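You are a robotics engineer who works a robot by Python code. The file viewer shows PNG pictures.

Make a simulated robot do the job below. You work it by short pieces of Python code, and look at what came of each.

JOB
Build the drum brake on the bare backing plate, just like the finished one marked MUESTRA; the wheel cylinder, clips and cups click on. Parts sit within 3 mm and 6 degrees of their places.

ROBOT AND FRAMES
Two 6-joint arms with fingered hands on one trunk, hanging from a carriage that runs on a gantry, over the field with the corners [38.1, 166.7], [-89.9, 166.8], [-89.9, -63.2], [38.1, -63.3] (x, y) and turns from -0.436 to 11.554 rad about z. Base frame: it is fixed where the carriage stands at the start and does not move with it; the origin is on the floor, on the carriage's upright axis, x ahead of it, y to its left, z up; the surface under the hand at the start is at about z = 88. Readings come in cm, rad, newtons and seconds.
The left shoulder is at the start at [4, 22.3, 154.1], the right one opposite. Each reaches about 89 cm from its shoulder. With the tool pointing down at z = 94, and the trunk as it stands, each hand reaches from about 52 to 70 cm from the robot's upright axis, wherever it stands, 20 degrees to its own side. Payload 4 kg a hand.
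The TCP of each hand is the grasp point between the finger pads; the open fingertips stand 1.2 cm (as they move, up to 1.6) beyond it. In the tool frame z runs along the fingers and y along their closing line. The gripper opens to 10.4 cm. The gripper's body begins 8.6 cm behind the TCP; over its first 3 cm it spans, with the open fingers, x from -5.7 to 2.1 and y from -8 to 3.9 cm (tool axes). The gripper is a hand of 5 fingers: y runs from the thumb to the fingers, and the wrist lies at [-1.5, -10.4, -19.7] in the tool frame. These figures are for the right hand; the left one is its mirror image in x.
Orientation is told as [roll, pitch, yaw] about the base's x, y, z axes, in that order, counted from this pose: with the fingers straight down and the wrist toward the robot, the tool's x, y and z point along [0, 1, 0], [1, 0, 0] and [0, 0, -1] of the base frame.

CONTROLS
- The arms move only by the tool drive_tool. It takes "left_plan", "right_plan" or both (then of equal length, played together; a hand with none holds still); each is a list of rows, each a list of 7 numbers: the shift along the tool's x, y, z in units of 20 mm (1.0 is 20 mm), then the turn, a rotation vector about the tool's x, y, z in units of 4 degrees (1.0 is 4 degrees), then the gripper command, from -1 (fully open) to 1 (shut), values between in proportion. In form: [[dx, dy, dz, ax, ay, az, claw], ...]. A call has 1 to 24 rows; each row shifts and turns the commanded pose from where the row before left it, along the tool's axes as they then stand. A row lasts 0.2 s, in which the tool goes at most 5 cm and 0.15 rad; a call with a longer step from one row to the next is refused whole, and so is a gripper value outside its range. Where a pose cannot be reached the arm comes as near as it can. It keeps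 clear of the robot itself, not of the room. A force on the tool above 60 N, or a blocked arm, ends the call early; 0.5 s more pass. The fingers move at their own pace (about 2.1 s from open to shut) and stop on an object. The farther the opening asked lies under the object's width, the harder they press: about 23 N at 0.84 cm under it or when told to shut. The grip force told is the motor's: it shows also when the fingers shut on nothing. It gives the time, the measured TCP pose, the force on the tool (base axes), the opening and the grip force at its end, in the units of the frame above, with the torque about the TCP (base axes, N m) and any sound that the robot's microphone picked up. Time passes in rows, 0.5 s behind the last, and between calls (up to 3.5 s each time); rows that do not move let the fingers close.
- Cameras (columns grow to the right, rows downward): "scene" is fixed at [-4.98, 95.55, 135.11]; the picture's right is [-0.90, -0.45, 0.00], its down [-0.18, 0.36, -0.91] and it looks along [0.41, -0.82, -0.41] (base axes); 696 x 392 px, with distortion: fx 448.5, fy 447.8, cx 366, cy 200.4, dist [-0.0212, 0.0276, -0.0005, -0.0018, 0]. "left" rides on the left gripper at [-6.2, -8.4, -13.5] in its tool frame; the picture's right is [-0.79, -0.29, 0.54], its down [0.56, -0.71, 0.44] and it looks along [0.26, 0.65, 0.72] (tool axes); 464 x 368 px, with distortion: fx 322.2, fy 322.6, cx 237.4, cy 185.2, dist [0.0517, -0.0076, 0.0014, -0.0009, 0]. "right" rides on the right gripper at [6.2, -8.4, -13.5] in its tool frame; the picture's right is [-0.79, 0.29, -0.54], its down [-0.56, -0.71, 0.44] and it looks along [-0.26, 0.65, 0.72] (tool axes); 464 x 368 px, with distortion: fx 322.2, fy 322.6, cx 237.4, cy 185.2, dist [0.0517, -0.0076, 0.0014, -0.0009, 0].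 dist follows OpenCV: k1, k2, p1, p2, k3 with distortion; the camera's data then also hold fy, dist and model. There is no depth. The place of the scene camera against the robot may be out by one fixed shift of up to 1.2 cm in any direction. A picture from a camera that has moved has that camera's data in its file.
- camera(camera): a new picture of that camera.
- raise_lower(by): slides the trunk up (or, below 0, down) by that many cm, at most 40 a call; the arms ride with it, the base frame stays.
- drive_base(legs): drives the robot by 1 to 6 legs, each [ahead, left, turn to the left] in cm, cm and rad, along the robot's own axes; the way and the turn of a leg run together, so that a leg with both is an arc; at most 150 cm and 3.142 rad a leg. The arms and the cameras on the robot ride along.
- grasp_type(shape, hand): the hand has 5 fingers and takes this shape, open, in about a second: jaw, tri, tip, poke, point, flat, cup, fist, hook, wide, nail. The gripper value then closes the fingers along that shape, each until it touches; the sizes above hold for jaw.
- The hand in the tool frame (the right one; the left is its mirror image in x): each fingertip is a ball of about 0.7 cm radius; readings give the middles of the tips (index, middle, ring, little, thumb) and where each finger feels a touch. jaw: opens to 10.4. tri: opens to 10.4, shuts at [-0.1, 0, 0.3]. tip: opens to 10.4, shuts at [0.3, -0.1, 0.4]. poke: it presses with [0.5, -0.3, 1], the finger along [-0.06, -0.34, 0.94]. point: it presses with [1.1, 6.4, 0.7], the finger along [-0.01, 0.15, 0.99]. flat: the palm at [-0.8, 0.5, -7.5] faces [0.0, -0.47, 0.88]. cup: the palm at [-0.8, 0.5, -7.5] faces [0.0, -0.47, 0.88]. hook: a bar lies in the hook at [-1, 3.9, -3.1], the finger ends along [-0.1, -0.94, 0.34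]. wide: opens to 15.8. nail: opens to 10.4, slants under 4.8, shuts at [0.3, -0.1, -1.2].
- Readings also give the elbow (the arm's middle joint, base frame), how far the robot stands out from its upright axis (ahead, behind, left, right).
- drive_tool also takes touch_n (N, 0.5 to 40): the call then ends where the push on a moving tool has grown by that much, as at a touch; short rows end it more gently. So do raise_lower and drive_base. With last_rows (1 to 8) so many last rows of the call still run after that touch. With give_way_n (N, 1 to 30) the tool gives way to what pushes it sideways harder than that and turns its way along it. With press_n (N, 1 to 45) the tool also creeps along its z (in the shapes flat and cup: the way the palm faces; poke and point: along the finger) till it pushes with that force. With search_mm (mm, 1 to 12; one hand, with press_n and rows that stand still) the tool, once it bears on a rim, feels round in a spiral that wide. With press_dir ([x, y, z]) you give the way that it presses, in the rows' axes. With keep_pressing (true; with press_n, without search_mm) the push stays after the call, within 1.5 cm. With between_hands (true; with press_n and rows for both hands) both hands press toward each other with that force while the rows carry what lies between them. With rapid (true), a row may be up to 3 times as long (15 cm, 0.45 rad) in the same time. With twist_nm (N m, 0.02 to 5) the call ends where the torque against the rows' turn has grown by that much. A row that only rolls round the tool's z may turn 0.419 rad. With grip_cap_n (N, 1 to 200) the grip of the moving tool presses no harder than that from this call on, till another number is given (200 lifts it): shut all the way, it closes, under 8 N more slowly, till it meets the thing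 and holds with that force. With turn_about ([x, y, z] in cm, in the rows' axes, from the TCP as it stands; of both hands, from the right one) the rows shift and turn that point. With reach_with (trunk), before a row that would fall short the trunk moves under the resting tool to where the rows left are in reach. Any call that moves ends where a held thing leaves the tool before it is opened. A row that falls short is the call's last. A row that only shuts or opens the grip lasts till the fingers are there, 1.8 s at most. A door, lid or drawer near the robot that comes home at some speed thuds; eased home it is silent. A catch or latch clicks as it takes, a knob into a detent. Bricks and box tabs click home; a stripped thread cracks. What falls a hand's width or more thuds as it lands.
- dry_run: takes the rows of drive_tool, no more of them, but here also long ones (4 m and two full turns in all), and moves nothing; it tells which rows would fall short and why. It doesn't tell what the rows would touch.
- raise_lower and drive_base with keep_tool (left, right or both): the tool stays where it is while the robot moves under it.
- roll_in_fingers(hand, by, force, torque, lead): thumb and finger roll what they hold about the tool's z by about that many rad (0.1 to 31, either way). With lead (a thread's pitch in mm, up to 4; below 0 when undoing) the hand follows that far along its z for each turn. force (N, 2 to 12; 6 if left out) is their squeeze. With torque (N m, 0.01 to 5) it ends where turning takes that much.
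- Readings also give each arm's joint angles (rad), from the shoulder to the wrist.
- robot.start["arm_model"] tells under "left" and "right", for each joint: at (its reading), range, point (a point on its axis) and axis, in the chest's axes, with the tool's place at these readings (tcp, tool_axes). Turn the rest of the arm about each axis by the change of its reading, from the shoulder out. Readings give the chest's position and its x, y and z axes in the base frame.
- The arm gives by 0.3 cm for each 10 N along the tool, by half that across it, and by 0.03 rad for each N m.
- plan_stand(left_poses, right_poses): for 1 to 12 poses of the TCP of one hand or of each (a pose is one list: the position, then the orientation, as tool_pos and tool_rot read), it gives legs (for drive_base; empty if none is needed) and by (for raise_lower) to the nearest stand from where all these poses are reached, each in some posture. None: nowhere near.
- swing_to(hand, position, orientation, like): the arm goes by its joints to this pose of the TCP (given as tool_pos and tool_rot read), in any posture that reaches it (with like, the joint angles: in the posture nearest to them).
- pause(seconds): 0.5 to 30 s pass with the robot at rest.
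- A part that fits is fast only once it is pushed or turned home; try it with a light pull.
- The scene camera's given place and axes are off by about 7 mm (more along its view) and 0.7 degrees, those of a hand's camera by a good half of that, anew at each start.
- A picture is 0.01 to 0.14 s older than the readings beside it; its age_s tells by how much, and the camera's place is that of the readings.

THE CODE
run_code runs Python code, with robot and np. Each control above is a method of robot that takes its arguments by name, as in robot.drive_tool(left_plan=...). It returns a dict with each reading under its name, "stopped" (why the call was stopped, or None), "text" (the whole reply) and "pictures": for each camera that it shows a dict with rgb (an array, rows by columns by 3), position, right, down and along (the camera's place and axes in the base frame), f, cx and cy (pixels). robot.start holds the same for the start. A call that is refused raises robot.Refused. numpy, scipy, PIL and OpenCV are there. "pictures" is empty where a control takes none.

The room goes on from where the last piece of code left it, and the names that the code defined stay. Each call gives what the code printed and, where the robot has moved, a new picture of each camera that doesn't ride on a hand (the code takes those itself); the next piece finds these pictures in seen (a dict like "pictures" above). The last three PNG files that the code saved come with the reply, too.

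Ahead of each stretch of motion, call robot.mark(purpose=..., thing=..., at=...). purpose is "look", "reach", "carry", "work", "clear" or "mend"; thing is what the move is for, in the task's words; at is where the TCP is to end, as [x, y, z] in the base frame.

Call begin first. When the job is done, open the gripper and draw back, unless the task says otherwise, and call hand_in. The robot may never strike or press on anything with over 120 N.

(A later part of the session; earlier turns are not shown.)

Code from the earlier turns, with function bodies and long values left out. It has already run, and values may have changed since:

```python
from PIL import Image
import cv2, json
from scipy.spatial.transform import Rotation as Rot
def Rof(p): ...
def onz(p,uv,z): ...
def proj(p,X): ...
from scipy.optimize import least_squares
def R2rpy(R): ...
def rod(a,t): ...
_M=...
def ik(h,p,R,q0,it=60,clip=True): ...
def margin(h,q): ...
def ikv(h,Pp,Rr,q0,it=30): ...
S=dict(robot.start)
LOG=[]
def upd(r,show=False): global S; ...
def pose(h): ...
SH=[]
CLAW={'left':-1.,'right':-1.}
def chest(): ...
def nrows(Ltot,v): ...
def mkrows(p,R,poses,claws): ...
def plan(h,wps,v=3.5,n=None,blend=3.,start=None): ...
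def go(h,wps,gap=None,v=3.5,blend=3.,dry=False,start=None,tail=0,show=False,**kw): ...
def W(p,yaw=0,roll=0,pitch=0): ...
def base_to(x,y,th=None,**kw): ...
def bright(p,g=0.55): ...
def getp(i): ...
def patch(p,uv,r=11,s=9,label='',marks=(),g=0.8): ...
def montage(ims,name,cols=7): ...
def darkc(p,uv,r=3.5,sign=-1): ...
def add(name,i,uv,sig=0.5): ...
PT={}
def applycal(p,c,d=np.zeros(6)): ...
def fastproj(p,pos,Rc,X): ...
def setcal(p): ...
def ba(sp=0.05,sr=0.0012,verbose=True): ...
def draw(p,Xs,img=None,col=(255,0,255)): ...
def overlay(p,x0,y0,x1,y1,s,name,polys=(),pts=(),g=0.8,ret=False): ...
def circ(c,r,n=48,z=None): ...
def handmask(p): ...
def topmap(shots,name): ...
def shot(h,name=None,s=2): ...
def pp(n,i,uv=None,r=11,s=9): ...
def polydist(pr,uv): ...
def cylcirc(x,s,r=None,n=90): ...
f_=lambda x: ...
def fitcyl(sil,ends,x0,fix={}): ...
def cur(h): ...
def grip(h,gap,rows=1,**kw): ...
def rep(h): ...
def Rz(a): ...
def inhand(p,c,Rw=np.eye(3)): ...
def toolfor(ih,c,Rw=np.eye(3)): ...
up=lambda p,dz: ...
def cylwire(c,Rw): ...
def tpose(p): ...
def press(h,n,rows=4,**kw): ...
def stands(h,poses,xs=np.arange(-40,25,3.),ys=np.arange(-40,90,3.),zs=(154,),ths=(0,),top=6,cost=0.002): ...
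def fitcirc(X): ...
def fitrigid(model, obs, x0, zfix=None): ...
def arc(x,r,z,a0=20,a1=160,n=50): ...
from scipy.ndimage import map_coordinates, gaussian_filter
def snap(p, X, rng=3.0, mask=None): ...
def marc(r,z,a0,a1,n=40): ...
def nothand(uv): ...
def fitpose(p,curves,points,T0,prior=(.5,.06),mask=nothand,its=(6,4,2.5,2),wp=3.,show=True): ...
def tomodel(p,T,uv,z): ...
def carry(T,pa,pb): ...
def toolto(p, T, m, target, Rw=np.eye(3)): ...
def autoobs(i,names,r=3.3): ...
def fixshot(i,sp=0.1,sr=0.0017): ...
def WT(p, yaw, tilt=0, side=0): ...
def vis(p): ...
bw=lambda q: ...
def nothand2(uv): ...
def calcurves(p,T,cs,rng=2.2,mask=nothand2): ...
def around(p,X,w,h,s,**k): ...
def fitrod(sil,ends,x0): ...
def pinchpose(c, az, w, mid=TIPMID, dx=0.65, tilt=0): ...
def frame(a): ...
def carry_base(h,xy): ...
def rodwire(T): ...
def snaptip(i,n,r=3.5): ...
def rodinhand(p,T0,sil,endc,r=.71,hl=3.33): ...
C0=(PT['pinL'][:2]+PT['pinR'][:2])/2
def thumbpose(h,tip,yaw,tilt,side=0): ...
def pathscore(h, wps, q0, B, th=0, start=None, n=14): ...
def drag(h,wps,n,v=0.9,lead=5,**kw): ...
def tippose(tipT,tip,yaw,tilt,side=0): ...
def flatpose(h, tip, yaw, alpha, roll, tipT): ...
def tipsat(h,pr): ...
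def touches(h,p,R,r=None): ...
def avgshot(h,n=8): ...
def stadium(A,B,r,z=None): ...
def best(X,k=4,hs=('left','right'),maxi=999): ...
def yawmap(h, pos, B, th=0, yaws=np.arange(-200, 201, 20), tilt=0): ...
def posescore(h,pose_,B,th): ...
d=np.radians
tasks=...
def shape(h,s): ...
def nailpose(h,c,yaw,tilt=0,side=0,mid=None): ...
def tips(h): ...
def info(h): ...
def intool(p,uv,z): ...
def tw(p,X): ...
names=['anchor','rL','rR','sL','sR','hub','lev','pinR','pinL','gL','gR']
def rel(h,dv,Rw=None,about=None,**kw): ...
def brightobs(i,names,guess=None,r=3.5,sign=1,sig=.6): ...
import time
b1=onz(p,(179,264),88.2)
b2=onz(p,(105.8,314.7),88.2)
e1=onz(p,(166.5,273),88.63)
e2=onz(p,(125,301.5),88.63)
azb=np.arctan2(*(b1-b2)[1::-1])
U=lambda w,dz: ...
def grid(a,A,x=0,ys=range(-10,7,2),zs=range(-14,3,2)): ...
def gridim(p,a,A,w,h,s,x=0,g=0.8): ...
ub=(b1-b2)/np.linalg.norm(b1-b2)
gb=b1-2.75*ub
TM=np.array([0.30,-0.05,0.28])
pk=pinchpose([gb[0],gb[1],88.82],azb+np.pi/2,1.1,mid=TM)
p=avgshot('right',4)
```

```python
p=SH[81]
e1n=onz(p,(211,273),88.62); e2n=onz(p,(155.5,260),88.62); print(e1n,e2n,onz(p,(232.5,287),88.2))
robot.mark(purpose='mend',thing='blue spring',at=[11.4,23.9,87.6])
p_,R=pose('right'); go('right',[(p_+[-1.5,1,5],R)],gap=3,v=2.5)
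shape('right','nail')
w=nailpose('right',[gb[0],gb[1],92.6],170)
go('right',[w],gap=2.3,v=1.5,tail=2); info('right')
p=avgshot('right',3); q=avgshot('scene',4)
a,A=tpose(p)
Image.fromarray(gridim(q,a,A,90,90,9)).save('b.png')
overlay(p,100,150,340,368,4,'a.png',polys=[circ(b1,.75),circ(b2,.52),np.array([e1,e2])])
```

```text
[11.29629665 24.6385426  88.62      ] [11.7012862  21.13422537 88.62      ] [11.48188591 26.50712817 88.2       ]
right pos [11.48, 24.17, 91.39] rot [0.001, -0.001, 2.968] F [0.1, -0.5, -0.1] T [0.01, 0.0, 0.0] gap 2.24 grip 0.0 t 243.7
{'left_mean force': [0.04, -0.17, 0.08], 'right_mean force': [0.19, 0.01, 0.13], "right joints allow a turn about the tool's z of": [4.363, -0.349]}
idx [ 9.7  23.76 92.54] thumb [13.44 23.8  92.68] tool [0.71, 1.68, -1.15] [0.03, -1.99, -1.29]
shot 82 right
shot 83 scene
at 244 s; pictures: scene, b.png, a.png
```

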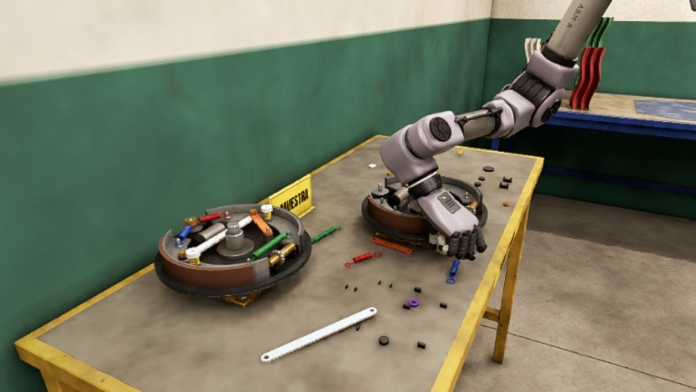

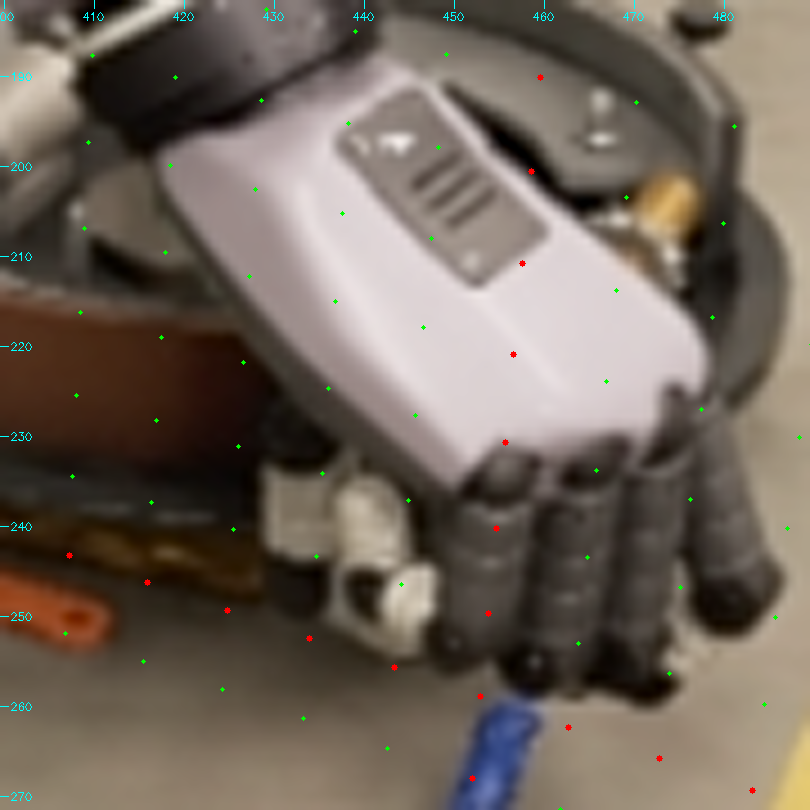

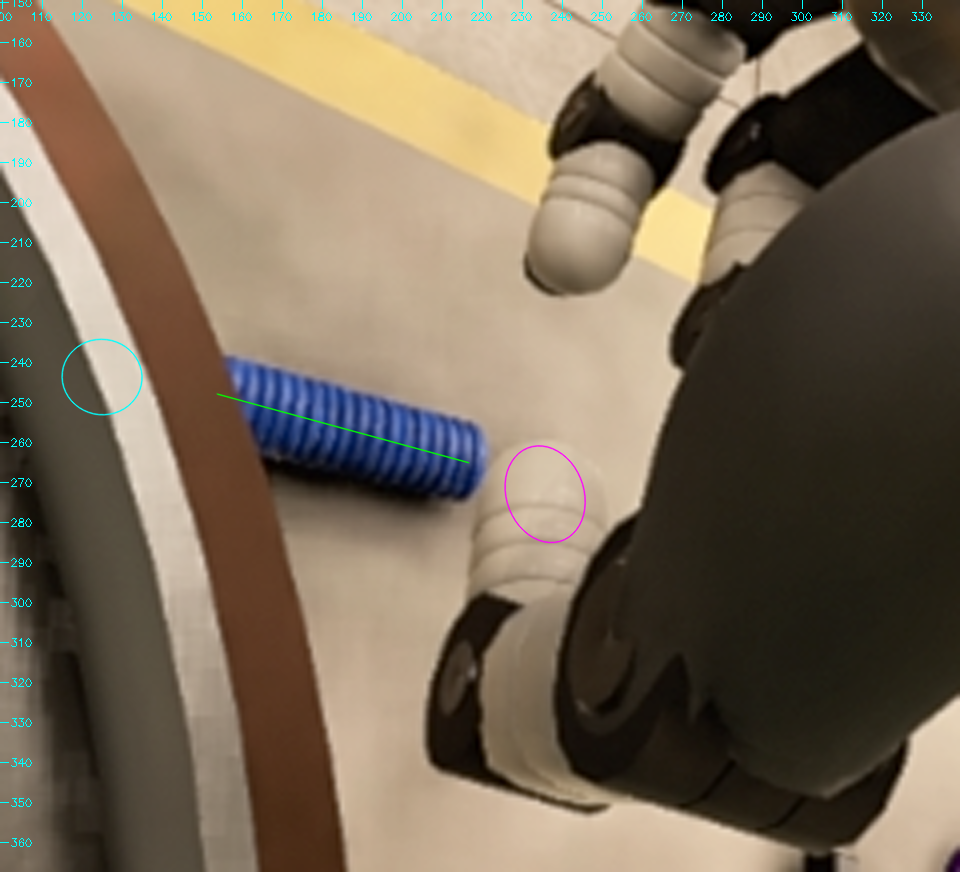

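```python
def nailpick(h,cap=5,n=3):
    press(h,n,rows=5)
    CLAW[h]=1.
    upd(robot.drive_tool(**{h+'_plan':[[0,0,0,0,0,0,1.]]*4},press_n=n,grip_cap_n=cap)); info(h)
r=go('right',[nailpose('right',[gb[0]-.05,gb[1],89.1],171,mid=np.array([.38,-.15,-1.22]))],v=1.0,touch_n=2.5); info('right')
if not r.get('stopped'):
    nailpick('right',6)
    p=avgshot('right',2); overlay(p,120,170,320,330,5,'a.png')
```

```text
right pos [11.27, 23.99, 87.68] rot [-0.002, 0.005, 2.987] F [-0.1, -0.4, 0.3] T [-0.01, 0.02, 0.01] gap 2.24 grip 0.0 t 245.8
{"right joints allow a turn about the tool's z of": [4.712, -0.698]}
idx [ 9.47 23.54 88.84] thumb [13.24 23.56 89.03] tool [0.72, 1.7, -1.17] [0.12, -2.02, -1.34]
right pos [11.29, 23.97, 87.58] rot [-0.002, 0.005, 2.987] F [-0.1, -1.4, 2.0] T [0.04, 0.02, 0.0] gap 2.29 grip 0.1 t 247.0
{'left_mean force': [-0.31, -0.29, -0.24], 'right_mean force': [0.02, -0.02, -0.44], 'right_touch': [[0.86, 1.53, -0.47], None, None, None, None], "right joints allow a turn about the tool's z of": [4.712, -0.698]}
right pos [11.29, 23.99, 87.55] rot [-0.002, 0.005, 2.985] F [-0.4, 0.1, 2.0] T [0.0, 0.02, 0.01] gap 0.87 grip 5.9 t 248.7
{'left_mean force': [-0.11, -0.28, -0.08], 'right_mean force': [-0.42, -0.2, 2.11], 'right_touch': [[0.45, 0.49, -1.18], None, None, None, [0.33, -0.77, -1.2]], "right joints allow a turn about the tool's z of": [4.712, -0.698]}
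idx [10.27 23.45 88.83] thumb [12.6  23.75 88.95] tool [0.69, 0.92, -1.29] [0.03, -1.34, -1.39]
touch [[10.73, 23.62, 88.73], None, None, None, [11.99, 23.54, 88.75]]
shot 84 right
at 249 s; pictures: scene, a.png
```

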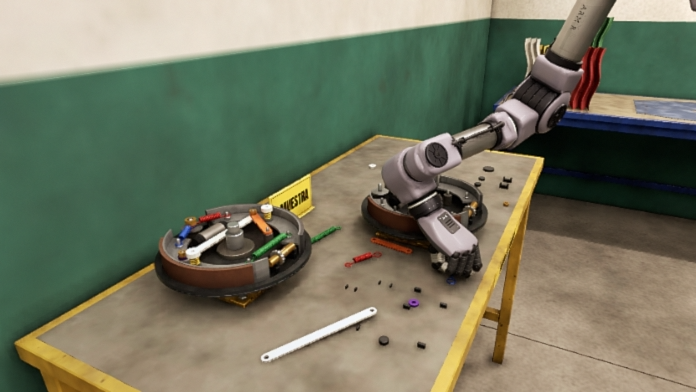

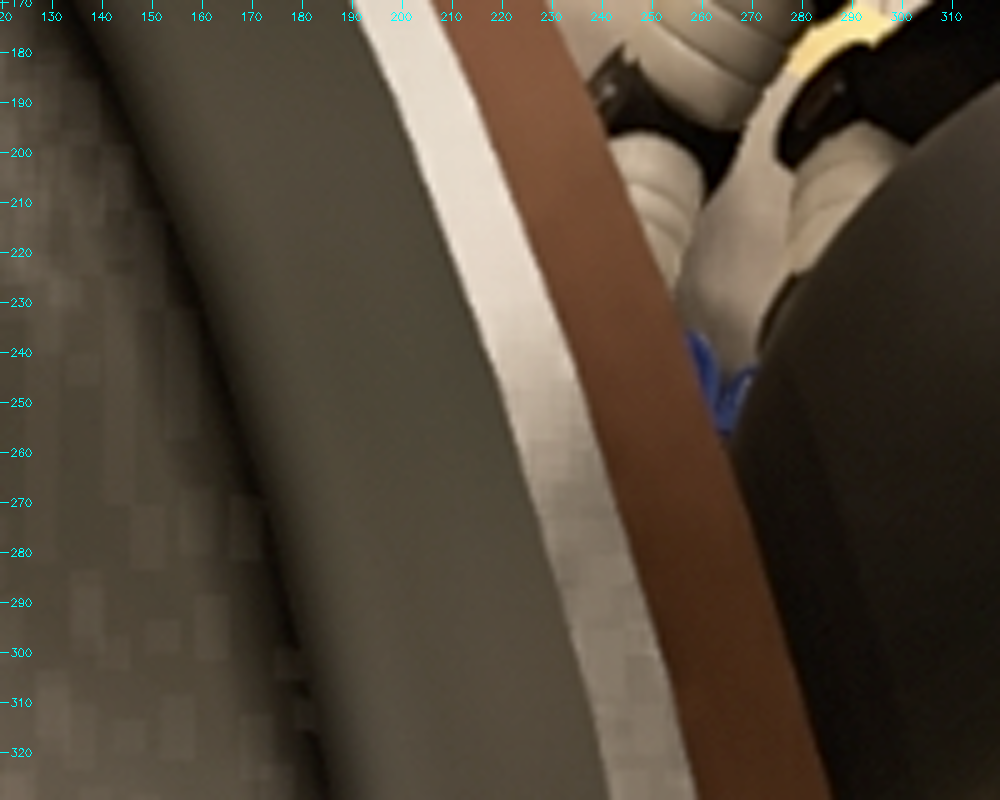

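```python
robot.mark(purpose='carry',thing='blue spring',at=[32.5,11.2,95.2])
r=upd(robot.drive_tool(right_plan=[[0,0,-.4,0,0,0,1.]]*4+[[0,0,-.8,0,0,0,1.]]*3)); info('right')
p=avgshot('right',4); overlay(p,110,170,330,320,5,'a.png')
```

```text
right pos [11.28, 23.94, 95.32] rot [-0.002, 0.007, 2.985] F [1.0, 0.2, 0.5] T [0.02, 0.02, 0.0] gap 0.82 grip 5.9 t 250.6
{'right_touch': [[0.4, 0.43, -1.22], None, None, None, [0.21, -0.79, -1.35]], "right joints allow a turn about the tool's z of": [2.967, -0.349]}
idx [10.26 23.4  96.49] thumb [12.57 23.66 96.72] tool [0.69, 0.92, -1.18] [0.07, -1.33, -1.39]
touch [[10.78, 23.61, 96.54], None, None, None, [12.02, 23.61, 96.68]]
shot 85 right
at 251 s; pictures: scene, a.png
```

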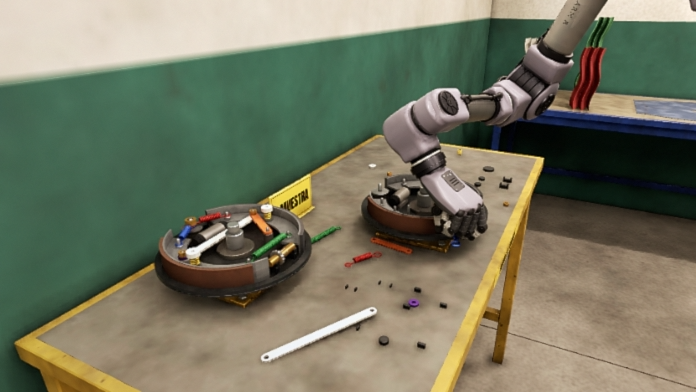

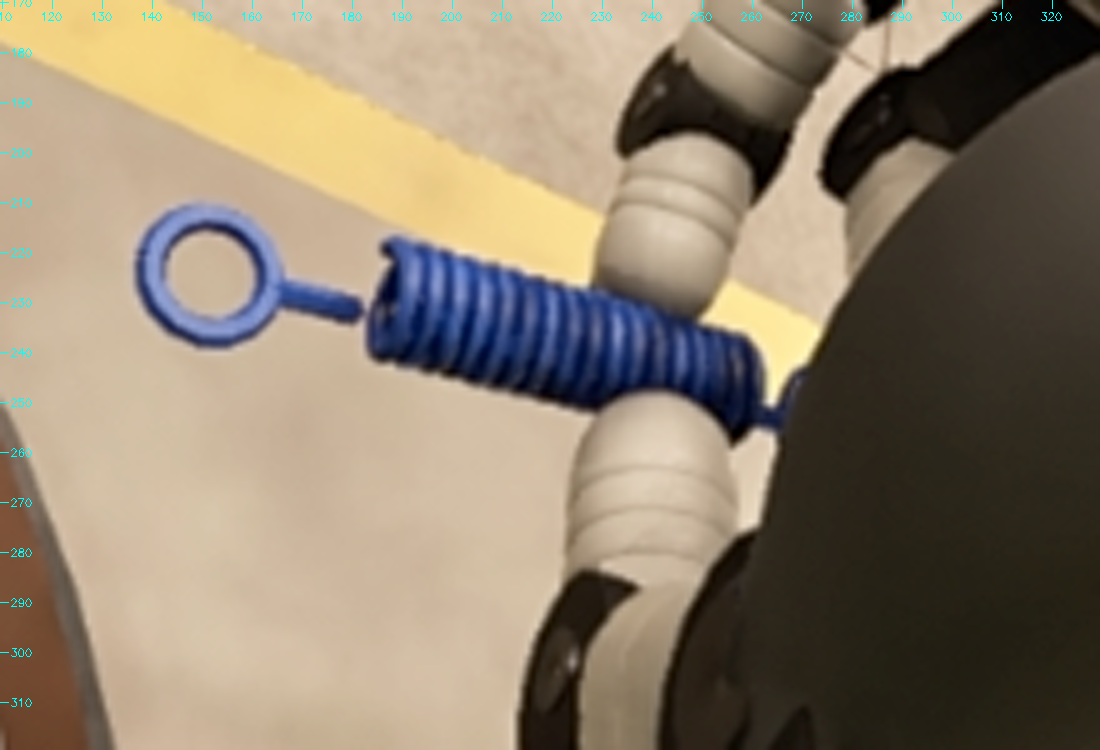

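```python
def ringfit(p,uv,r0,r1,col,sign=1,n=48):
    # ellipse through the ridge of a coloured ring
    img=p.get('rgbf',p['rgb']).astype(float); g=col(img); uv=np.array(uv,float)
    for it in range(3):
        pts=[]
        for a in np.linspace(0,2*np.pi,n,endpoint=False):
            rr=np.arange(r0,r1,.1); v=map_coordinates(g,[uv[1]+rr*np.sin(a),uv[0]+rr*np.cos(a)],order=1)
            if v.max()-max(v[0],v[-1])<.5*(v.max()-v.min()) or v.max()-v.min()<15: continue
            w=np.clip((v-v.min())/(v.max()-v.min())-.3,0,.3); rc=(w@rr)/w.sum(); pts.append(uv+rc*np.array([np.cos(a),np.sin(a)]))
        pts=np.array(pts); e=cv2.fitEllipse(pts.astype(np.float32)); uv=np.array(e[0])
    return uv,e,pts
blue=lambda im:im[...,2]-im[...,0]
red=lambda im:im[...,0]-im[...,1]
green=lambda im:im[...,1]-im[...,0]
def band(p,uv0,uv1,half,col,n=8):
    # midline points and widths of a coloured bar between two pixels
    g=col(p.get('rgbf',p['rgb']).astype(float)); uv0=np.array(uv0,float);uv1=np.array(uv1,float); t=(uv1-uv0)/np.linalg.norm(uv1-uv0); nn=np.array([-t[1],t[0]]); out=[]
    for f in np.linspace(0,1,n):
        c=uv0+f*(uv1-uv0); s=np.arange(-half,half,.1)
        v=np.mean([map_coordinates(g,[(c+o*t)[1]+s*nn[1],(c+o*t)[0]+s*nn[0]],order=1) for o in (-2,-1,0,1,2)],0)
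        bg=(v[:10].mean()+v[-10:].mean())/2; th=bg+.45*(np.median(v[np.abs(s)<half*.5])-bg); k=np.where(v>th)[0]
        out.append(np.r_[c+nn*(s[k[0]]+s[k[-1]])/2,s[k[-1]]-s[k[0]]])
    return np.array(out)
p=SH[85]
uv,e,rp_=ringfit(p,(152,224.7),6,18,blue); print(uv,e)
cm=band(p,(194,230.5),(224,238.5),17,blue,6); print(cm.round(1))
sm=band(p,(169,228.7),(178,231),6,blue,3); print(sm.round(1))
q=SH[73]; u73,e73,r73=ringfit(q,(179,264),4,12,blue); X=onz(q,r73,88.2); print('big',fitcirc(X))
u,e_,r_=ringfit(q,(106,314.5),3,12,blue); r_=r_[r_[:,1]<316]; print('small',fitcirc(onz(q,r_,88.2)))
a,A=tpose(p); X=np.array([intool(p,u,-0.8) for u in rp_]); print(fitcirc(X))
```

```text
[151.58198547 224.31178284] ((151.5819854736328, 224.31178283691406), (22.412595748901367, 24.716571807861328), 123.27603912353516)
[[193.9 230.9  24.8]
 [200.  232.2  23.8]
 [205.9 234.   23.9]
 [211.9 235.7  24. ]
 [217.9 237.3  23.3]
 [224.1 238.3  23.6]]
[[169.  228.5   6.2]
 [173.6 229.5   6.1]
 [178.  230.8   6. ]]
big (array([11.17, 26.32]), np.float64(0.73))
small (array([11.94, 19.31]), np.float64(0.54))
(array([ 4.59, -1.68]), np.float64(0.54))
at 251 s; pictures: none, as the robot has not moved
```

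```python
def springfit(p,L,loopx,loopr,ringpts,coilmid,stem,gripx,mid,coilw=None,h=0.43,x0=None,extra=()):
    # model: x from the big loop (0) to the small loop (L), z up; pose in the tool frame
    a,A=tpose(p); pos,Rc=p['position'],Rof(p)
    def T(x):
        R=np.diag([1.,-1,-1])@Rot.from_euler('xyz',x[3:]).as_matrix(); return x[:3]-R@[gripx,0,h],R
    def pj(x,M):
        t,R=T(x); return fastproj(p,pos,Rc,(np.array(M,float)@R.T+t)@A.T+a)
    def ld(uv,ab):
        t=(ab[1]-ab[0])/np.linalg.norm(ab[1]-ab[0]); return (uv-ab[0])@np.array([-t[1],t[0]])
    def f(x):
        c=pj(x,circ([loopx,0,0],loopr,360)); cc=c.mean(0)
        k=np.argmin(np.linalg.norm(ringpts[:,None]-c[None],axis=2),1)
        r=[(np.linalg.norm(ringpts-cc,axis=1)-np.linalg.norm(c[k]-cc,axis=1))/.5]
        if len(coilmid): r.append(ld(coilmid[:,:2],pj(x,[[0,0,h],[L,0,h]]))/.6)
        if len(stem): r.append(ld(stem[:,:2],pj(x,[[0,0,0],[L,0,0]]))/.5)
        for m,uv,sg in extra: r.append((pj(x,[m])[0]-uv)/sg)
        r.append((x[:3]-mid)/np.array([.12,.08,.1])); r.append(x[3:5]/np.radians([8,5]))
        return np.concatenate(r)
    s=least_squares(f,np.r_[mid,0,0,d(16)] if x0 is None else x0,diff_step=1e-3,x_scale=[.1,.1,.1,.02,.02,.02],loss='soft_l1')
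    print('x',s.x[:3].round(2),np.degrees(s.x[3:]).round(1),'rms',np.sqrt(np.mean(s.fun**2)).round(2),'sd',np.sqrt(np.diag(np.linalg.inv(s.jac.T@s.jac))).round(3))
    return T(s.x),s.x
def springpolys(p,T,L,c0,c1,r0,r1,h=.43,rc=.54):
    t,R=T; f=lambda M:tw(p,np.array(M,float)@R.T+t); an=np.linspace(0,2*np.pi,30)
    return [f(circ([0,0,0],r0)),f(circ([L,0,0],r1)),f(np.c_[np.full(30,c0),rc*np.cos(an),h+rc*np.sin(an)]),f(np.c_[np.full(30,c1),rc*np.cos(an),h+rc*np.sin(an)]),f([[0,0,0],[L,0,0]])]
Tb,xb=springfit(p,7.06,7.06,.54,rp_,cm,np.vstack([sm,[264,253.3,0]]),2.75,np.array([.36,-.2,-1.25]))
overlay(p,110,170,330,320,5,'a.png',polys=springpolys(p,Tb,7.06,1.65,5.62,.73,.54))
print('big',Tb[0].round(2),'small',(Tb[0]+Tb[1]@[7.06,0,0]).round(2))
```

```text
x [ 0.48 -0.32 -1.24] [ 0.2  1.2 17.8] rms 0.44 sd [0.012 0.026 0.04  0.021 0.016 0.007]
big [-2.14  0.52 -0.86] small [ 4.58 -1.63 -0.72]
at 251 s; pictures: a.png
```

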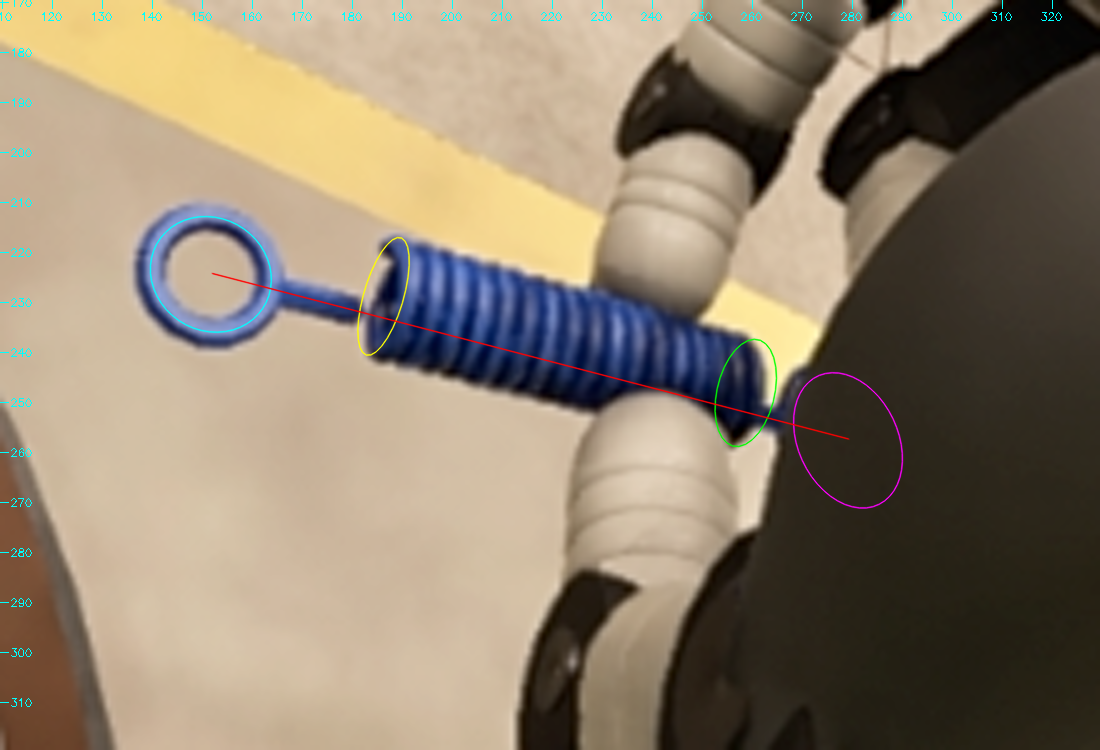

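```python
def partpose(T,m,target,Rw):
    # T: part pose in the tool frame; tool pose that puts the part's point m at target with orientation Rw
    R=Rw@T[1].T; return np.array(target,float)-R@(T[0]+T[1]@np.array(m,float)),R
rL=np.array([30.47,15.11,96.7]); An=PT['anchor'].copy()
az=np.arctan2(*(rL-An)[1::-1]); u=np.array([np.cos(az),np.sin(az),0])
Rw=rod(u,d(10))@Rz(az)
hv=partpose(Tb,[7.06,0,0],[rL[0],rL[1],97.95],Rw); print(hv[0],np.degrees(R2rpy(hv[1])),'thumb knuckle',(hv[0]+hv[1]@[0,-4.3,-1]).round(2))
p_,R=pose('right')
w=[(p_+[0.5,-.3,4.5],R),WT([22,19.5,101],d(90)),U(hv,3),hv]
print(go('right',w,dry=True))
```

```text
[32.77987101 10.85491659 97.11883289] [-1.86912316  9.67564616 10.31338514] thumb knuckle [28.77 10.16 98.83]
DRY 29 {'margin': 0.0, 'err': 0.3549, 'dq': 0.39, 'q': array([-1.15,  1.72,  0.  ,  1.83,  0.08, -0.65,  2.55])}
{'margin': 0.0, 'err': 0.3549, 'dq': 0.39, 'q': array([-1.15,  1.72,  0.  ,  1.83,  0.08, -0.65,  2.55])}
at 251 s; pictures: none, as the robot has not moved
```

```python
def showq(h,wps,v=3.5,start=None,q=None,ch=None,every=2):
    c,H=ch or chest(); q=np.array(S[h+'_joint angles'] if q is None else q)
    for k,(p,R) in enumerate(plan(h,wps,v,start=start)):
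        q,e=ik(h,H.T@(p-c),H.T@R,q,it=25)
        if k%every==0: print(k,p.round(1),np.degrees(R2rpy(R)).round(0),q.round(2),round(e,3),round(margin(h,q),2))
showq('right',w); print(_M['right']['rng'] if '_M' in globals() else None)
```

```text
0 [11.4 23.9 96.2] [ -0.   0. 171.] [-0.13  0.5   0.    1.85  1.14 -1.75 -1.61] 0.0 0.26
2 [12.1 23.5 99.8] [ -0.   0. 168.] [-0.17  0.63  0.    1.96  1.27 -1.69 -1.48] 0.0 0.32
4 [ 13.8  22.8 100.1] [ -0.   0. 155.] [-0.27  0.77  0.    1.99  1.35 -1.43 -1.31] 0.0 0.53
6 [ 15.5  22.1 100.2] [ -0.   0. 142.] [-0.38  0.91  0.    2.01  1.4  -1.16 -1.14] 0.0 0.5
8 [ 17.2  21.5 100.4] [ -0.   0. 128.] [-0.51  1.04  0.    2.04  1.4  -0.88 -0.94] 0.0 0.47
10 [ 18.8  20.8 100.6] [ -0.   0. 115.] [-0.65  1.15  0.    2.06  1.31 -0.61 -0.65] 0.0 0.45
12 [ 20.5  20.1 100.8] [ -0.   0. 102.] [-0.79  1.22  0.    2.07  1.01 -0.4  -0.2 ] 0.0 0.37
14 [ 22.2  19.3 101. ] [ 0.  0. 89.] [-0.87  1.21  0.    2.04  0.57 -0.32  0.36] 0.0 0.28
16 [ 24.   17.9 100.8] [ 1.  2. 76.] [-0.94  1.24  0.    1.98  0.19 -0.32  0.92] 0.0 0.21
18 [ 25.8  16.5 100.7] [ 1.  4. 62.] [-1.05  1.36  0.    1.91 -0.2  -0.34  1.6 ] 0.001 0.1
20 [ 27.5  15.1 100.5] [ 1.  5. 49.] [-1.13  1.46  0.    1.9  -0.23 -0.44  1.92] 0.03 0.03
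22 [ 29.3  13.6 100.4] [ 0.  7. 36.] [-1.1   1.44  0.    1.92 -0.05 -0.59  1.93] 0.03 0.05
24 [ 31.1  12.2 100.3] [-1.  8. 23.] [-1.    1.35  0.    1.94  0.17 -0.75  1.85] 0.02 0.15
26 [32.7 10.9 99.7] [-2. 10. 11.] [-1.13  1.54  0.    1.9   0.21 -0.75  2.2 ] 0.0 0.02
28 [32.8 10.9 97.1] [-2. 10. 10.] [-1.15  1.72  0.    1.83  0.08 -0.65  2.55] 0.355 0.0
[[-1.15192  2.96706]
 [-0.40143  2.56563]
 [ 0.       0.     ]
 [ 0.03491  2.51327]
 [-2.86234  2.86234]
 [-2.00713  2.00713]
 [-3.00197  3.00197]]
at 251 s; pictures: none, as the robot has not moved
```

```python
c,H=chest(); th=np.arctan2(H[1,0],H[0,0])
for ps in (hv,tasks['bplace'],tasks['rplaceA'],tasks['rpickA'],tasks['rpickB'],tasks['rplaceB']):
    sols=[]
    rs=np.random.RandomState(0); rng=_M['right']['rng']; Q0=rs.uniform(rng[:,0],rng[:,1],(200,7))
    Q,e,mg_,sv=ikv('right',np.tile(H.T@(ps[0]-c),(200,1)),H.T@ps[1],Q0,60)
    for q,ee,m,s_ in zip(Q,e,mg_,sv):
        if ee<1e-3 and not any(np.abs(q-x[0]).max()<.05 for x in sols): sols.append((q,m,s_))
    print(ps[0].round(1),np.degrees(R2rpy(ps[1])).round(0))
    for q,m,s_ in sols: print('   ',q.round(2),round(m,2),round(3*s_,2))
```

```text
[32.8 10.9 97.1] [-2. 10. 10.]
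    [-0.64  1.3   0.    1.65 -2.49  0.82 -1.72] 0.37 0.61
    [-0.66  0.97  0.    1.84  0.28 -1.    1.48] 0.49 0.62
[32.1 12.  96. ] [ 0.  0. 12.]
    [-0.63  0.78  0.    1.81 -0.05 -0.94  1.51] 0.52 0.88
    [-0.63  1.18  0.    1.76 -2.85  0.88 -1.54] 0.01 0.77
[32.1  5.7 96.3] [  0.   0. -44.]
    [-0.48  0.71  0.    1.79  0.09 -1.59  2.14] 0.41 0.84
    [-0.47  1.08  0.    1.67 -2.69  1.47 -0.98] 0.18 0.85
[29.3 26.7 88.5] [  0.   0. 139.]
    [ 0.29  0.58  0.    0.92  1.23 -1.4  -1.78] 0.6 0.56
    [ 0.37  0.62  0.    0.41 -1.83  1.33  0.91] 0.37 0.43
[29.3 26.7 88.5] [  0.   0. -41.]
    [ 0.18  0.17  0.    1.1  -0.46 -1.46  1.9 ] 0.55 1.11
[32.1  5.7 96.3] [  0.   0. 136.]
    [-0.42  1.05  0.    0.91 -1.09  1.27  0.88] 0.73 0.57
    [-0.51  1.21  0.    1.32  2.1  -1.09 -1.91] 0.64 0.53
at 251 s; pictures: none, as the robot has not moved
```

```python
def evalpath(h,wps,start=None,q=None,ch=None,v=4.5):
    c,H=ch or chest(); Q=np.array([S[h+'_joint angles'] if q is None else q],float); w=9; dq=0
    for p,R in plan(h,wps,v,start=start):
        Q2,e,mg_,sv=ikv(h,(H.T@(p-c))[None],H.T@R,Q.copy(),8); dq=max(dq,np.abs(Q2-Q).max()); Q=Q2
        if e[0]>4e-3: return -1,Q[0],dq
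        w=min(w,mg_[0],3*sv[0])
    return w,Q[0],dq
t=time.time(); res=[]
for x in (18,24,30):
  for y in (14,20,26,32):
    for tl in (-15,0,15):
      for sd in (-15,0,15):
        ww=[w[0],WT([x,y,101.5],d(90),d(tl),d(sd)),U(hv,3),hv]
        s_,q,dq=evalpath('right',ww); res.append((round(s_,2),x,y,tl,sd,round(dq,2)))
res.sort(reverse=True); print(res[:25],time.time()-t)
```

```text
[(np.float64(0.22), 30, 32, 0, -15, np.float64(0.23)), (np.float64(0.22), 30, 32, -15, -15, np.float64(0.27)), (np.float64(0.22), 24, 32, 0, -15, np.float64(0.23)), (np.float64(0.22), 24, 32, -15, -15, np.float64(0.26)), (np.float64(0.22), 18, 32, -15, -15, np.float64(0.26)), (np.float64(0.21), 30, 32, 15, -15, np.float64(0.28)), (np.float64(0.21), 24, 32, 15, -15, np.float64(0.26)), (np.float64(0.21), 18, 32, 15, -15, np.float64(0.25)), (np.float64(0.21), 18, 32, 0, -15, np.float64(0.23)), (np.float64(0.2), 30, 32, -15, 0, np.float64(0.27)), (np.float64(0.2), 30, 26, 0, -15, np.float64(0.22)), (np.float64(0.2), 30, 26, -15, -15, np.float64(0.24)), (np.float64(0.2), 24, 32, -15, 0, np.float64(0.26)), (np.float64(0.2), 24, 26, 0, -15, np.float64(0.21)), (np.float64(0.2), 24, 26, -15, -15, np.float64(0.23)), (np.float64(0.2), 18, 32, -15, 0, np.float64(0.26)), (np.float64(0.2), 18, 26, -15, -15, np.float64(0.23)), (np.float64(0.19), 30, 32, 15, 0, np.float64(0.32)), (np.float64(0.19), 30, 32, 0, 0, np.float64(0.25)), (np.float64(0.19), 30, 32, -15, 15, np.float64(0.27)), (np.float64(0.19), 30, 26, 15, -15, np.float64(0.34)), (np.float64(0.19), 24, 32, 15, 0, np.float64(0.28)), (np.float64(0.19), 24, 32, 0, 0, np.float64(0.23)), (np.float64(0.19), 24, 32, -15, 15, np.float64(0.25)), (np.float64(0.19), 18, 32, 15, 0, np.float64(0.26))] 21.74300718307495
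at 251 s; pictures: none, as the robot has not moved
```

```python
res=[]
for x,y in ((10,26),(14,28),(18,28),(14,24),(22,26)):
  for z in (97,100.5):
    for yw in (70,40):
      for sd in (-10,0):
        if z<100 and np.hypot(x-23,y-8.8)<20.5: continue
        ww=[WT([(x+11.3)/2,(y+24)/2+1,(z+96.5)/2+1],d((171+yw)/2),0,d(sd)),WT([x,y,z],d(yw),0,d(sd)),WT([(x+32.8)/2,(y+10.9)/2,101],d((yw+10)/2),d(-5)),U(hv,3),hv]
        s_,q,dq=evalpath('right',ww); res.append((round(float(s_),2),x,y,z,yw,sd,round(float(dq),2)))
res.sort(reverse=True); print(res[:20])
```

```text
[(0.23, 22, 26, 100.5, 40, 0, 0.25), (0.23, 22, 26, 100.5, 40, -10, 0.31), (0.23, 18, 28, 100.5, 40, 0, 0.24), (0.23, 18, 28, 100.5, 40, -10, 0.28), (0.23, 14, 28, 100.5, 40, 0, 0.23), (0.23, 14, 28, 100.5, 40, -10, 0.28), (0.23, 14, 28, 97, 40, 0, 0.23), (0.23, 14, 28, 97, 40, -10, 0.26), (0.21, 14, 24, 100.5, 40, 0, 0.25), (0.21, 14, 24, 100.5, 40, -10, 0.32), (0.21, 10, 26, 100.5, 40, 0, 0.24), (0.21, 10, 26, 97, 40, 0, 0.24), (0.21, 10, 26, 97, 40, -10, 0.28), (0.2, 18, 28, 100.5, 70, 0, 0.24), (0.2, 18, 28, 100.5, 70, -10, 0.25), (0.2, 14, 28, 100.5, 70, 0, 0.25), (0.2, 14, 28, 100.5, 70, -10, 0.27), (0.2, 14, 28, 97, 70, 0, 0.27), (0.2, 14, 28, 97, 70, -10, 0.28), (0.2, 10, 26, 100.5, 40, -10, 0.29)]
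at 251 s; pictures: none, as the robot has not moved
```

```python
ww=[(p_+[0.7,0.3,4],R),WT([17,26,100.3],d(105)),WT([23,25,100.7],d(45)),U(hv,3.2),hv]
showq('right',ww)
ps=plan('right',ww,3.5); rows=mkrows(*pose('right'),ps,[1.]*len(ps)); print(len(rows))
print(robot.dry_run(right_plan=rows[:24])['text'])
```

```text
0 [11.4 24.  96.2] [ -0.   0. 171.] [-0.13  0.5   0.    1.85  1.14 -1.75 -1.62] 0.0 0.26
2 [12.3 24.3 99.4] [ -0.   0. 167.] [-0.14  0.59  0.    1.93  1.24 -1.7  -1.48] 0.0 0.31
4 [13.3 24.7 99.6] [ -0.   0. 154.] [-0.21  0.68  0.    1.96  1.28 -1.49 -1.3 ] 0.0 0.51
6 [14.3 25.  99.8] [ -0.   0. 141.] [-0.28  0.74  0.    1.99  1.27 -1.29 -1.11] 0.0 0.52
8 [ 15.3  25.4 100. ] [ -0.   0. 127.] [-0.34  0.79  0.    2.03  1.21 -1.11 -0.88] 0.0 0.48
10 [ 16.3  25.8 100.2] [ -0.   0. 114.] [-0.4   0.79  0.    2.06  1.08 -0.98 -0.63] 0.0 0.45
12 [ 17.4  25.9 100.3] [ -0.   0. 101.] [-0.45  0.77  0.    2.08  0.89 -0.9  -0.35] 0.0 0.43
14 [ 18.7  25.7 100.4] [ 0.  0. 88.] [-0.48  0.73  0.    2.09  0.68 -0.86 -0.07] 0.0 0.42
16 [ 20.1  25.5 100.5] [ 0.  0. 74.] [-0.48  0.67  0.    2.09  0.46 -0.87  0.2 ] 0.0 0.42
18 [ 21.4  25.3 100.6] [ 0.  0. 61.] [-0.46  0.6   0.    2.08  0.27 -0.94  0.44] 0.0 0.44
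20 [ 22.8  24.9 100.7] [ 0.  0. 48.] [-0.43  0.54  0.    2.06  0.11 -1.03  0.65] 0.0 0.46
22 [ 25.9  20.9 100.6] [ 0.  3. 35.] [-0.51  0.69  0.    2.04  0.11 -1.06  0.98] 0.0 0.48
24 [ 29.5  15.6 100.4] [-1.  7. 22.] [-0.66  0.96  0.    2.    0.2  -1.03  1.38] 0.0 0.49
26 [32.6 11.  99.7] [-2. 10. 11.] [-0.82  1.19  0.    1.92  0.31 -0.94  1.71] 0.0 0.33
28 [32.8 10.9 97.1] [-2. 10. 10.] [-0.66  0.97  0.    1.84  0.28 -1.    1.48] 0.0 0.49
29
every row is in reach
right fingertips at the last pose, as now bent (base frame): [[28.2, 19.3, 101.6], [28.3, 17.4, 106.3], [29.0, 15.9, 107.0], [29.6, 14.4, 107.6], [26.6, 17.7, 101.9]]
at 251 s; pictures: scene
```

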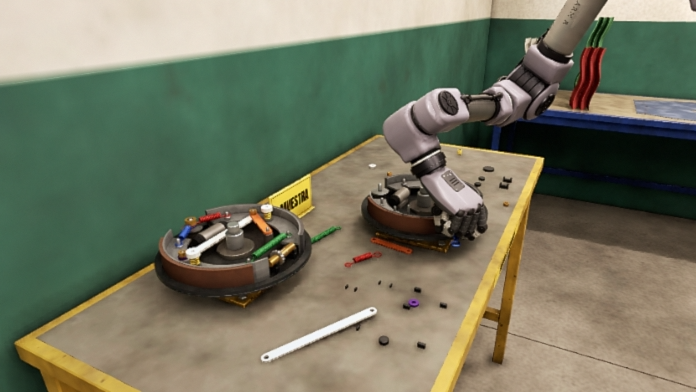

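```python
ww[-2]=U(hv,2.4)
go('right',ww,v=3.5); info('right'); print(S['right_joint angles'])
p=avgshot('right',4); i=p['i']
overlay(p,0,0,464,368,2,'a.png',pts=[PT[n] for n in names],polys=springpolys(p,Tb,7.06,1.65,5.62,.73,.54))
overlay(p,110,170,330,320,5,'b.png',pts=[rL,An],polys=springpolys(p,Tb,7.06,1.65,5.62,.73,.54))
```

```text
right pos [32.68, 10.94, 97.06] rot [-0.035, 0.173, 0.181] F [0.1, -0.9, -0.3] T [-0.01, -0.01, -0.02] gap 0.68 grip 6.1 t 257.1
{'right_touch': [[0.52, 0.44, -1.29], None, None, None, [0.35, -0.67, -1.3]], "right joints allow a turn about the tool's z of": [1.396, -0.873]}
idx [33.58 11.78 97.98] thumb [31.55 10.92 98.59] tool [0.63, 0.86, -1.11] [0.14, -1.36, -1.32]
touch [[33.22, 11.61, 98.24], None, None, None, [32.18, 11.25, 98.44]]
[-0.654, 0.963, 0.0, 1.841, 0.286, -1.005, 1.47]
shot 86 right
at 257 s; pictures: scene, a.png, b.png
```

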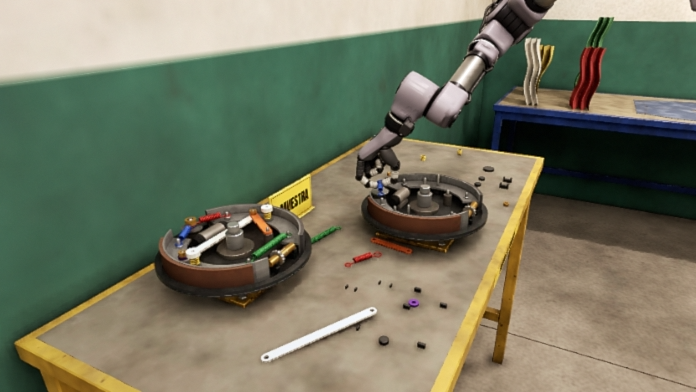

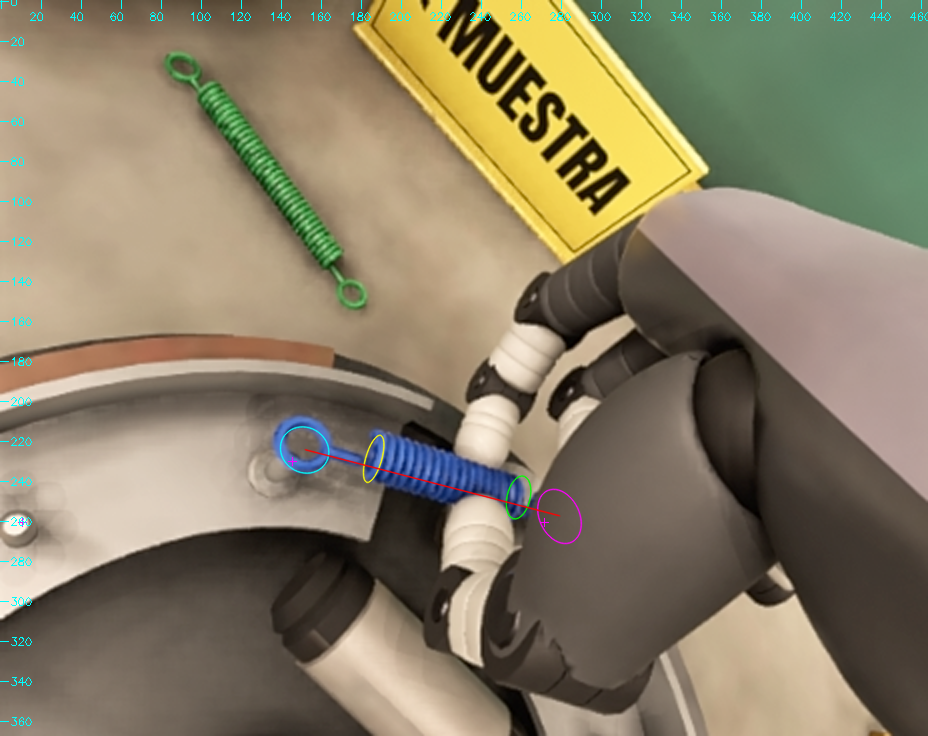

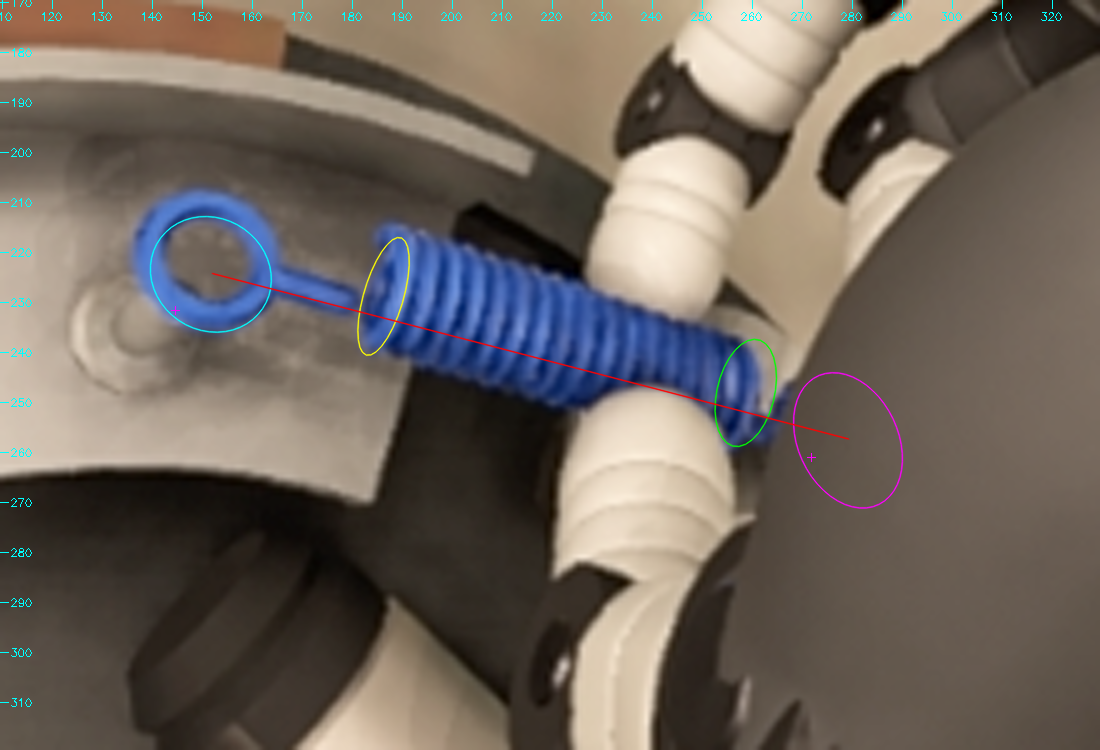

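```python
p=SH[86]; i=86
for n,g_ in (('gloop1',(175,146)),('gloop2',(90,33))):
    uv,e,_=ringfit(p,g_,3,11,green); add(n,i,uv,.5); print(n,uv,proj(p,PT[n]))
add('sL',i,darkc(p,(9.5,262),5,1),.7)
uv,e,rp_=ringfit(p,(150.5,221),6,18,blue); print(uv,e)
cm=band(p,(194,229),(222,237),17,blue,6); sm=band(p,(168,225.5),(177,228),6,blue,3)
Tb,xb=springfit(p,7.06,7.06,.54,rp_,cm,np.vstack([sm,[263.5,255,0]]),2.75,np.array([.42,-.25,-1.2]),x0=xb)
fixshot(i,sp=.12,sr=.002)
print('big',tw(p,Tb[0]).round(2),'small',tw(p,Tb[0]+Tb[1]@[7.06,0,0]).round(2))
Image.fromarray(np.hstack([overlay(p,115,200,175,260,10,'',ret=True,pts=[rL],polys=[circ(rL,.63,z=95.5),circ(rL,.3,z=95.5),circ(rL,.2)]),overlay(p,0,235,60,295,10,'',ret=True,pts=[PT['sL']])])).save('a.png')
overlay(p,110,170,330,320,5,'b.png',pts=[rL,An],polys=springpolys(p,Tb,7.06,1.65,5.62,.73,.54)+[circ(An,2,z=95.55)])
```

```text
gloop1 [175.19592285 146.31443787] [175.87820027 146.80282641]
gloop2 [91.08037567 33.25650787] [91.15861147 33.43746572]
[151.09744263 221.43556213] ((151.09744262695312, 221.43556213378906), (21.322568893432617, 24.465892791748047), 120.3055191040039)
x [ 0.53 -0.3  -1.15] [ 4.5  0.1 16.1] rms 0.43 sd [0.006 0.029 0.051 0.019 0.01  0.004]
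DP [ 0.09 -0.04 -0.06] [0.03 0.05 0.07] [ 0.3  1.  -1.3 -0.5  0.6 -0.3]
big [33.83  8.98 97.91] small [30.65 15.28 98.  ]
at 257 s; pictures: a.png, b.png
```

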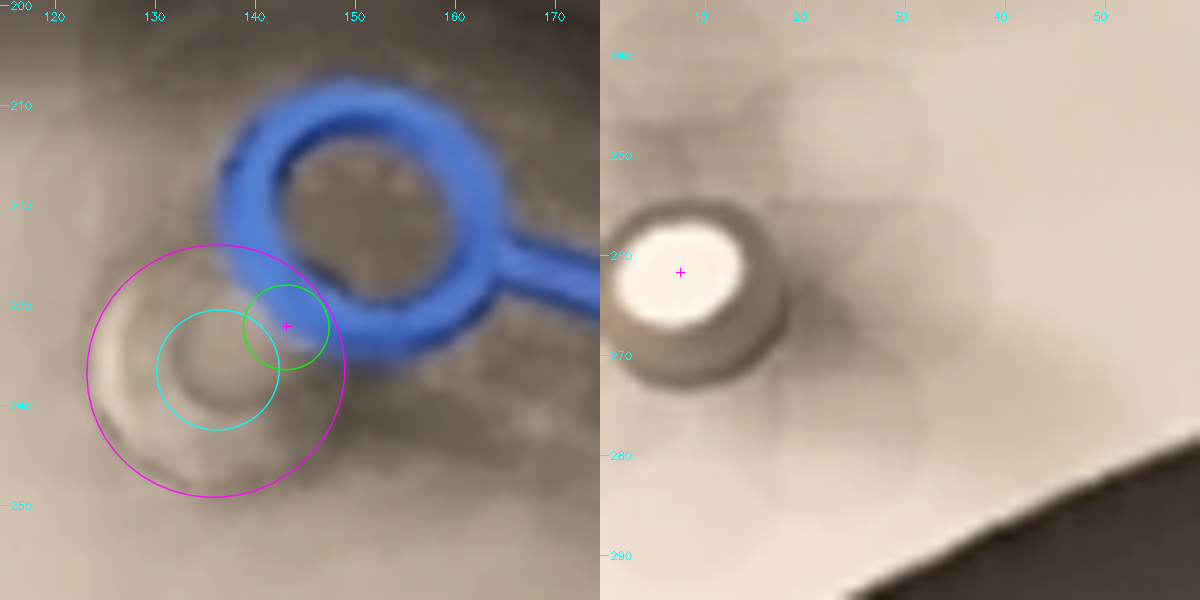

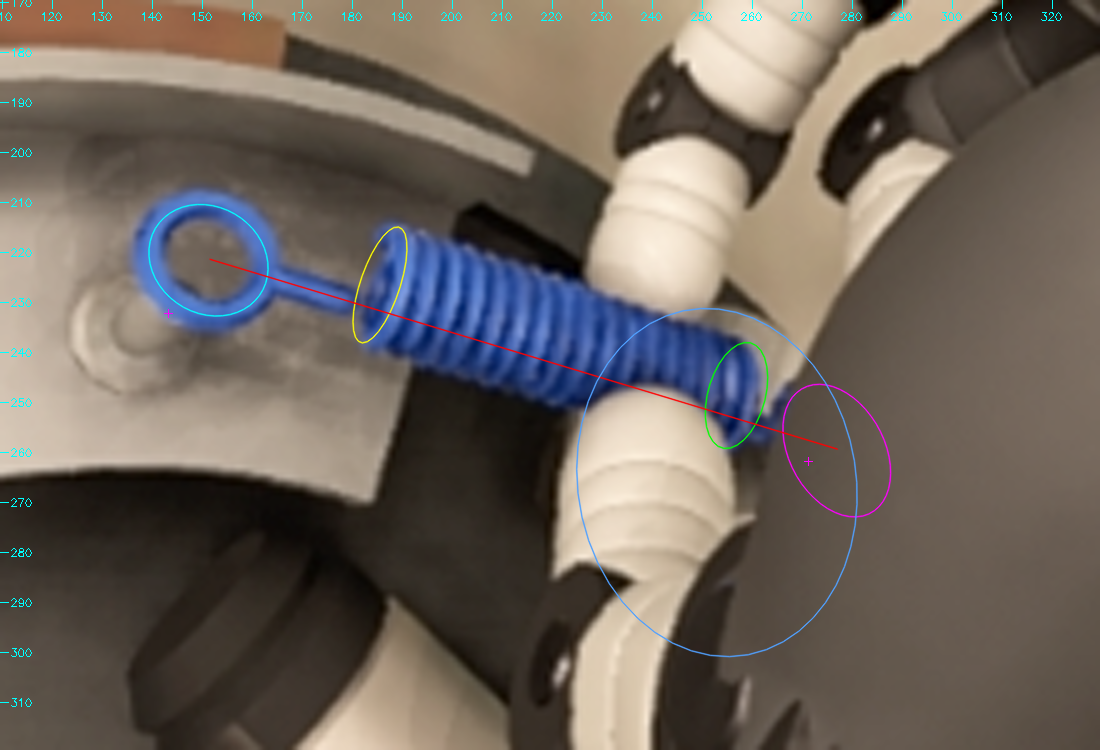

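```python
def twocorr(p,mA,mB,tA,tB):
    # world shift and yaw that bring the tool-frame points mA,mB over tA,tB; returns (dxy at mB, Rz)
    A_,B_=tw(p,mA),tw(p,mB); a0=np.arctan2(*(B_-A_)[1::-1]); a1=np.arctan2(*(np.array(tB)-tA)[1::-1]); da=(a1-a0+np.pi)%(2*np.pi)-np.pi
    Rw=Rz(da); mid=(A_+B_)/2; dm=(np.array(tA)+tB)/2-mid; dm[2]=0
    print('A',A_.round(2),'B',B_.round(2),'shift',dm.round(2),'yaw',np.degrees(da).round(1)); return dm,Rw,(np.array(mA)+mB)/2
def corrpose(h,dm,Rw,about,dz):
    p,R=pose(h); c=p+R@about; return (c+dm+[0,0,dz]+Rw@(p-c),Rw@R)
a,A=tpose(p); print('loop normal',(A@Tb[1][:,2]).round(2))
rL=np.array([30.5,15.09,96.7])
dm,Rw,ab=twocorr(p,Tb[0],Tb[0]+Tb[1]@[7.06,0,0],An,rL)
go('right',[corrpose('right',dm,Rw,ab,-.35),corrpose('right',dm,Rw,ab,-.95)],v=.4,blend=.1,touch_n=1.5); info('right')
p=avgshot('right',3); i=p['i']
overlay(p,110,170,330,320,5,'b.png',pts=[rL,An],polys=springpolys(p,Tb,7.06,1.65,5.62,.73,.54))
overlay(p,115,195,185,255,12,'a.png',g=.6)
```

```text
loop normal [0.23 0.1  0.97]
A [33.83  8.98 97.91] B [30.65 15.28 98.  ] shift [-0.07 -0.16  0.  ] yaw 1.5
right pos [32.69, 10.69, 96.08] rot [-0.032, 0.172, 0.205] F [0.8, 0.3, 0.2] T [0.0, -0.01, -0.03] gap 0.76 grip 6.0 t 258.6
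{'right_touch': [[0.51, 0.34, -1.19], None, None, None, [0.26, -0.77, -1.25]], "right joints allow a turn about the tool's z of": [1.396, -0.698]}
idx [33.65 11.64 97.03] thumb [31.6  10.57 97.72] tool [0.7, 0.96, -1.15] [0.06, -1.36, -1.43]
touch [[33.1, 11.34, 97.18], None, None, None, [32.09, 10.87, 97.43]]
shot 87 right
at 259 s; pictures: scene, b.png, a.png
```

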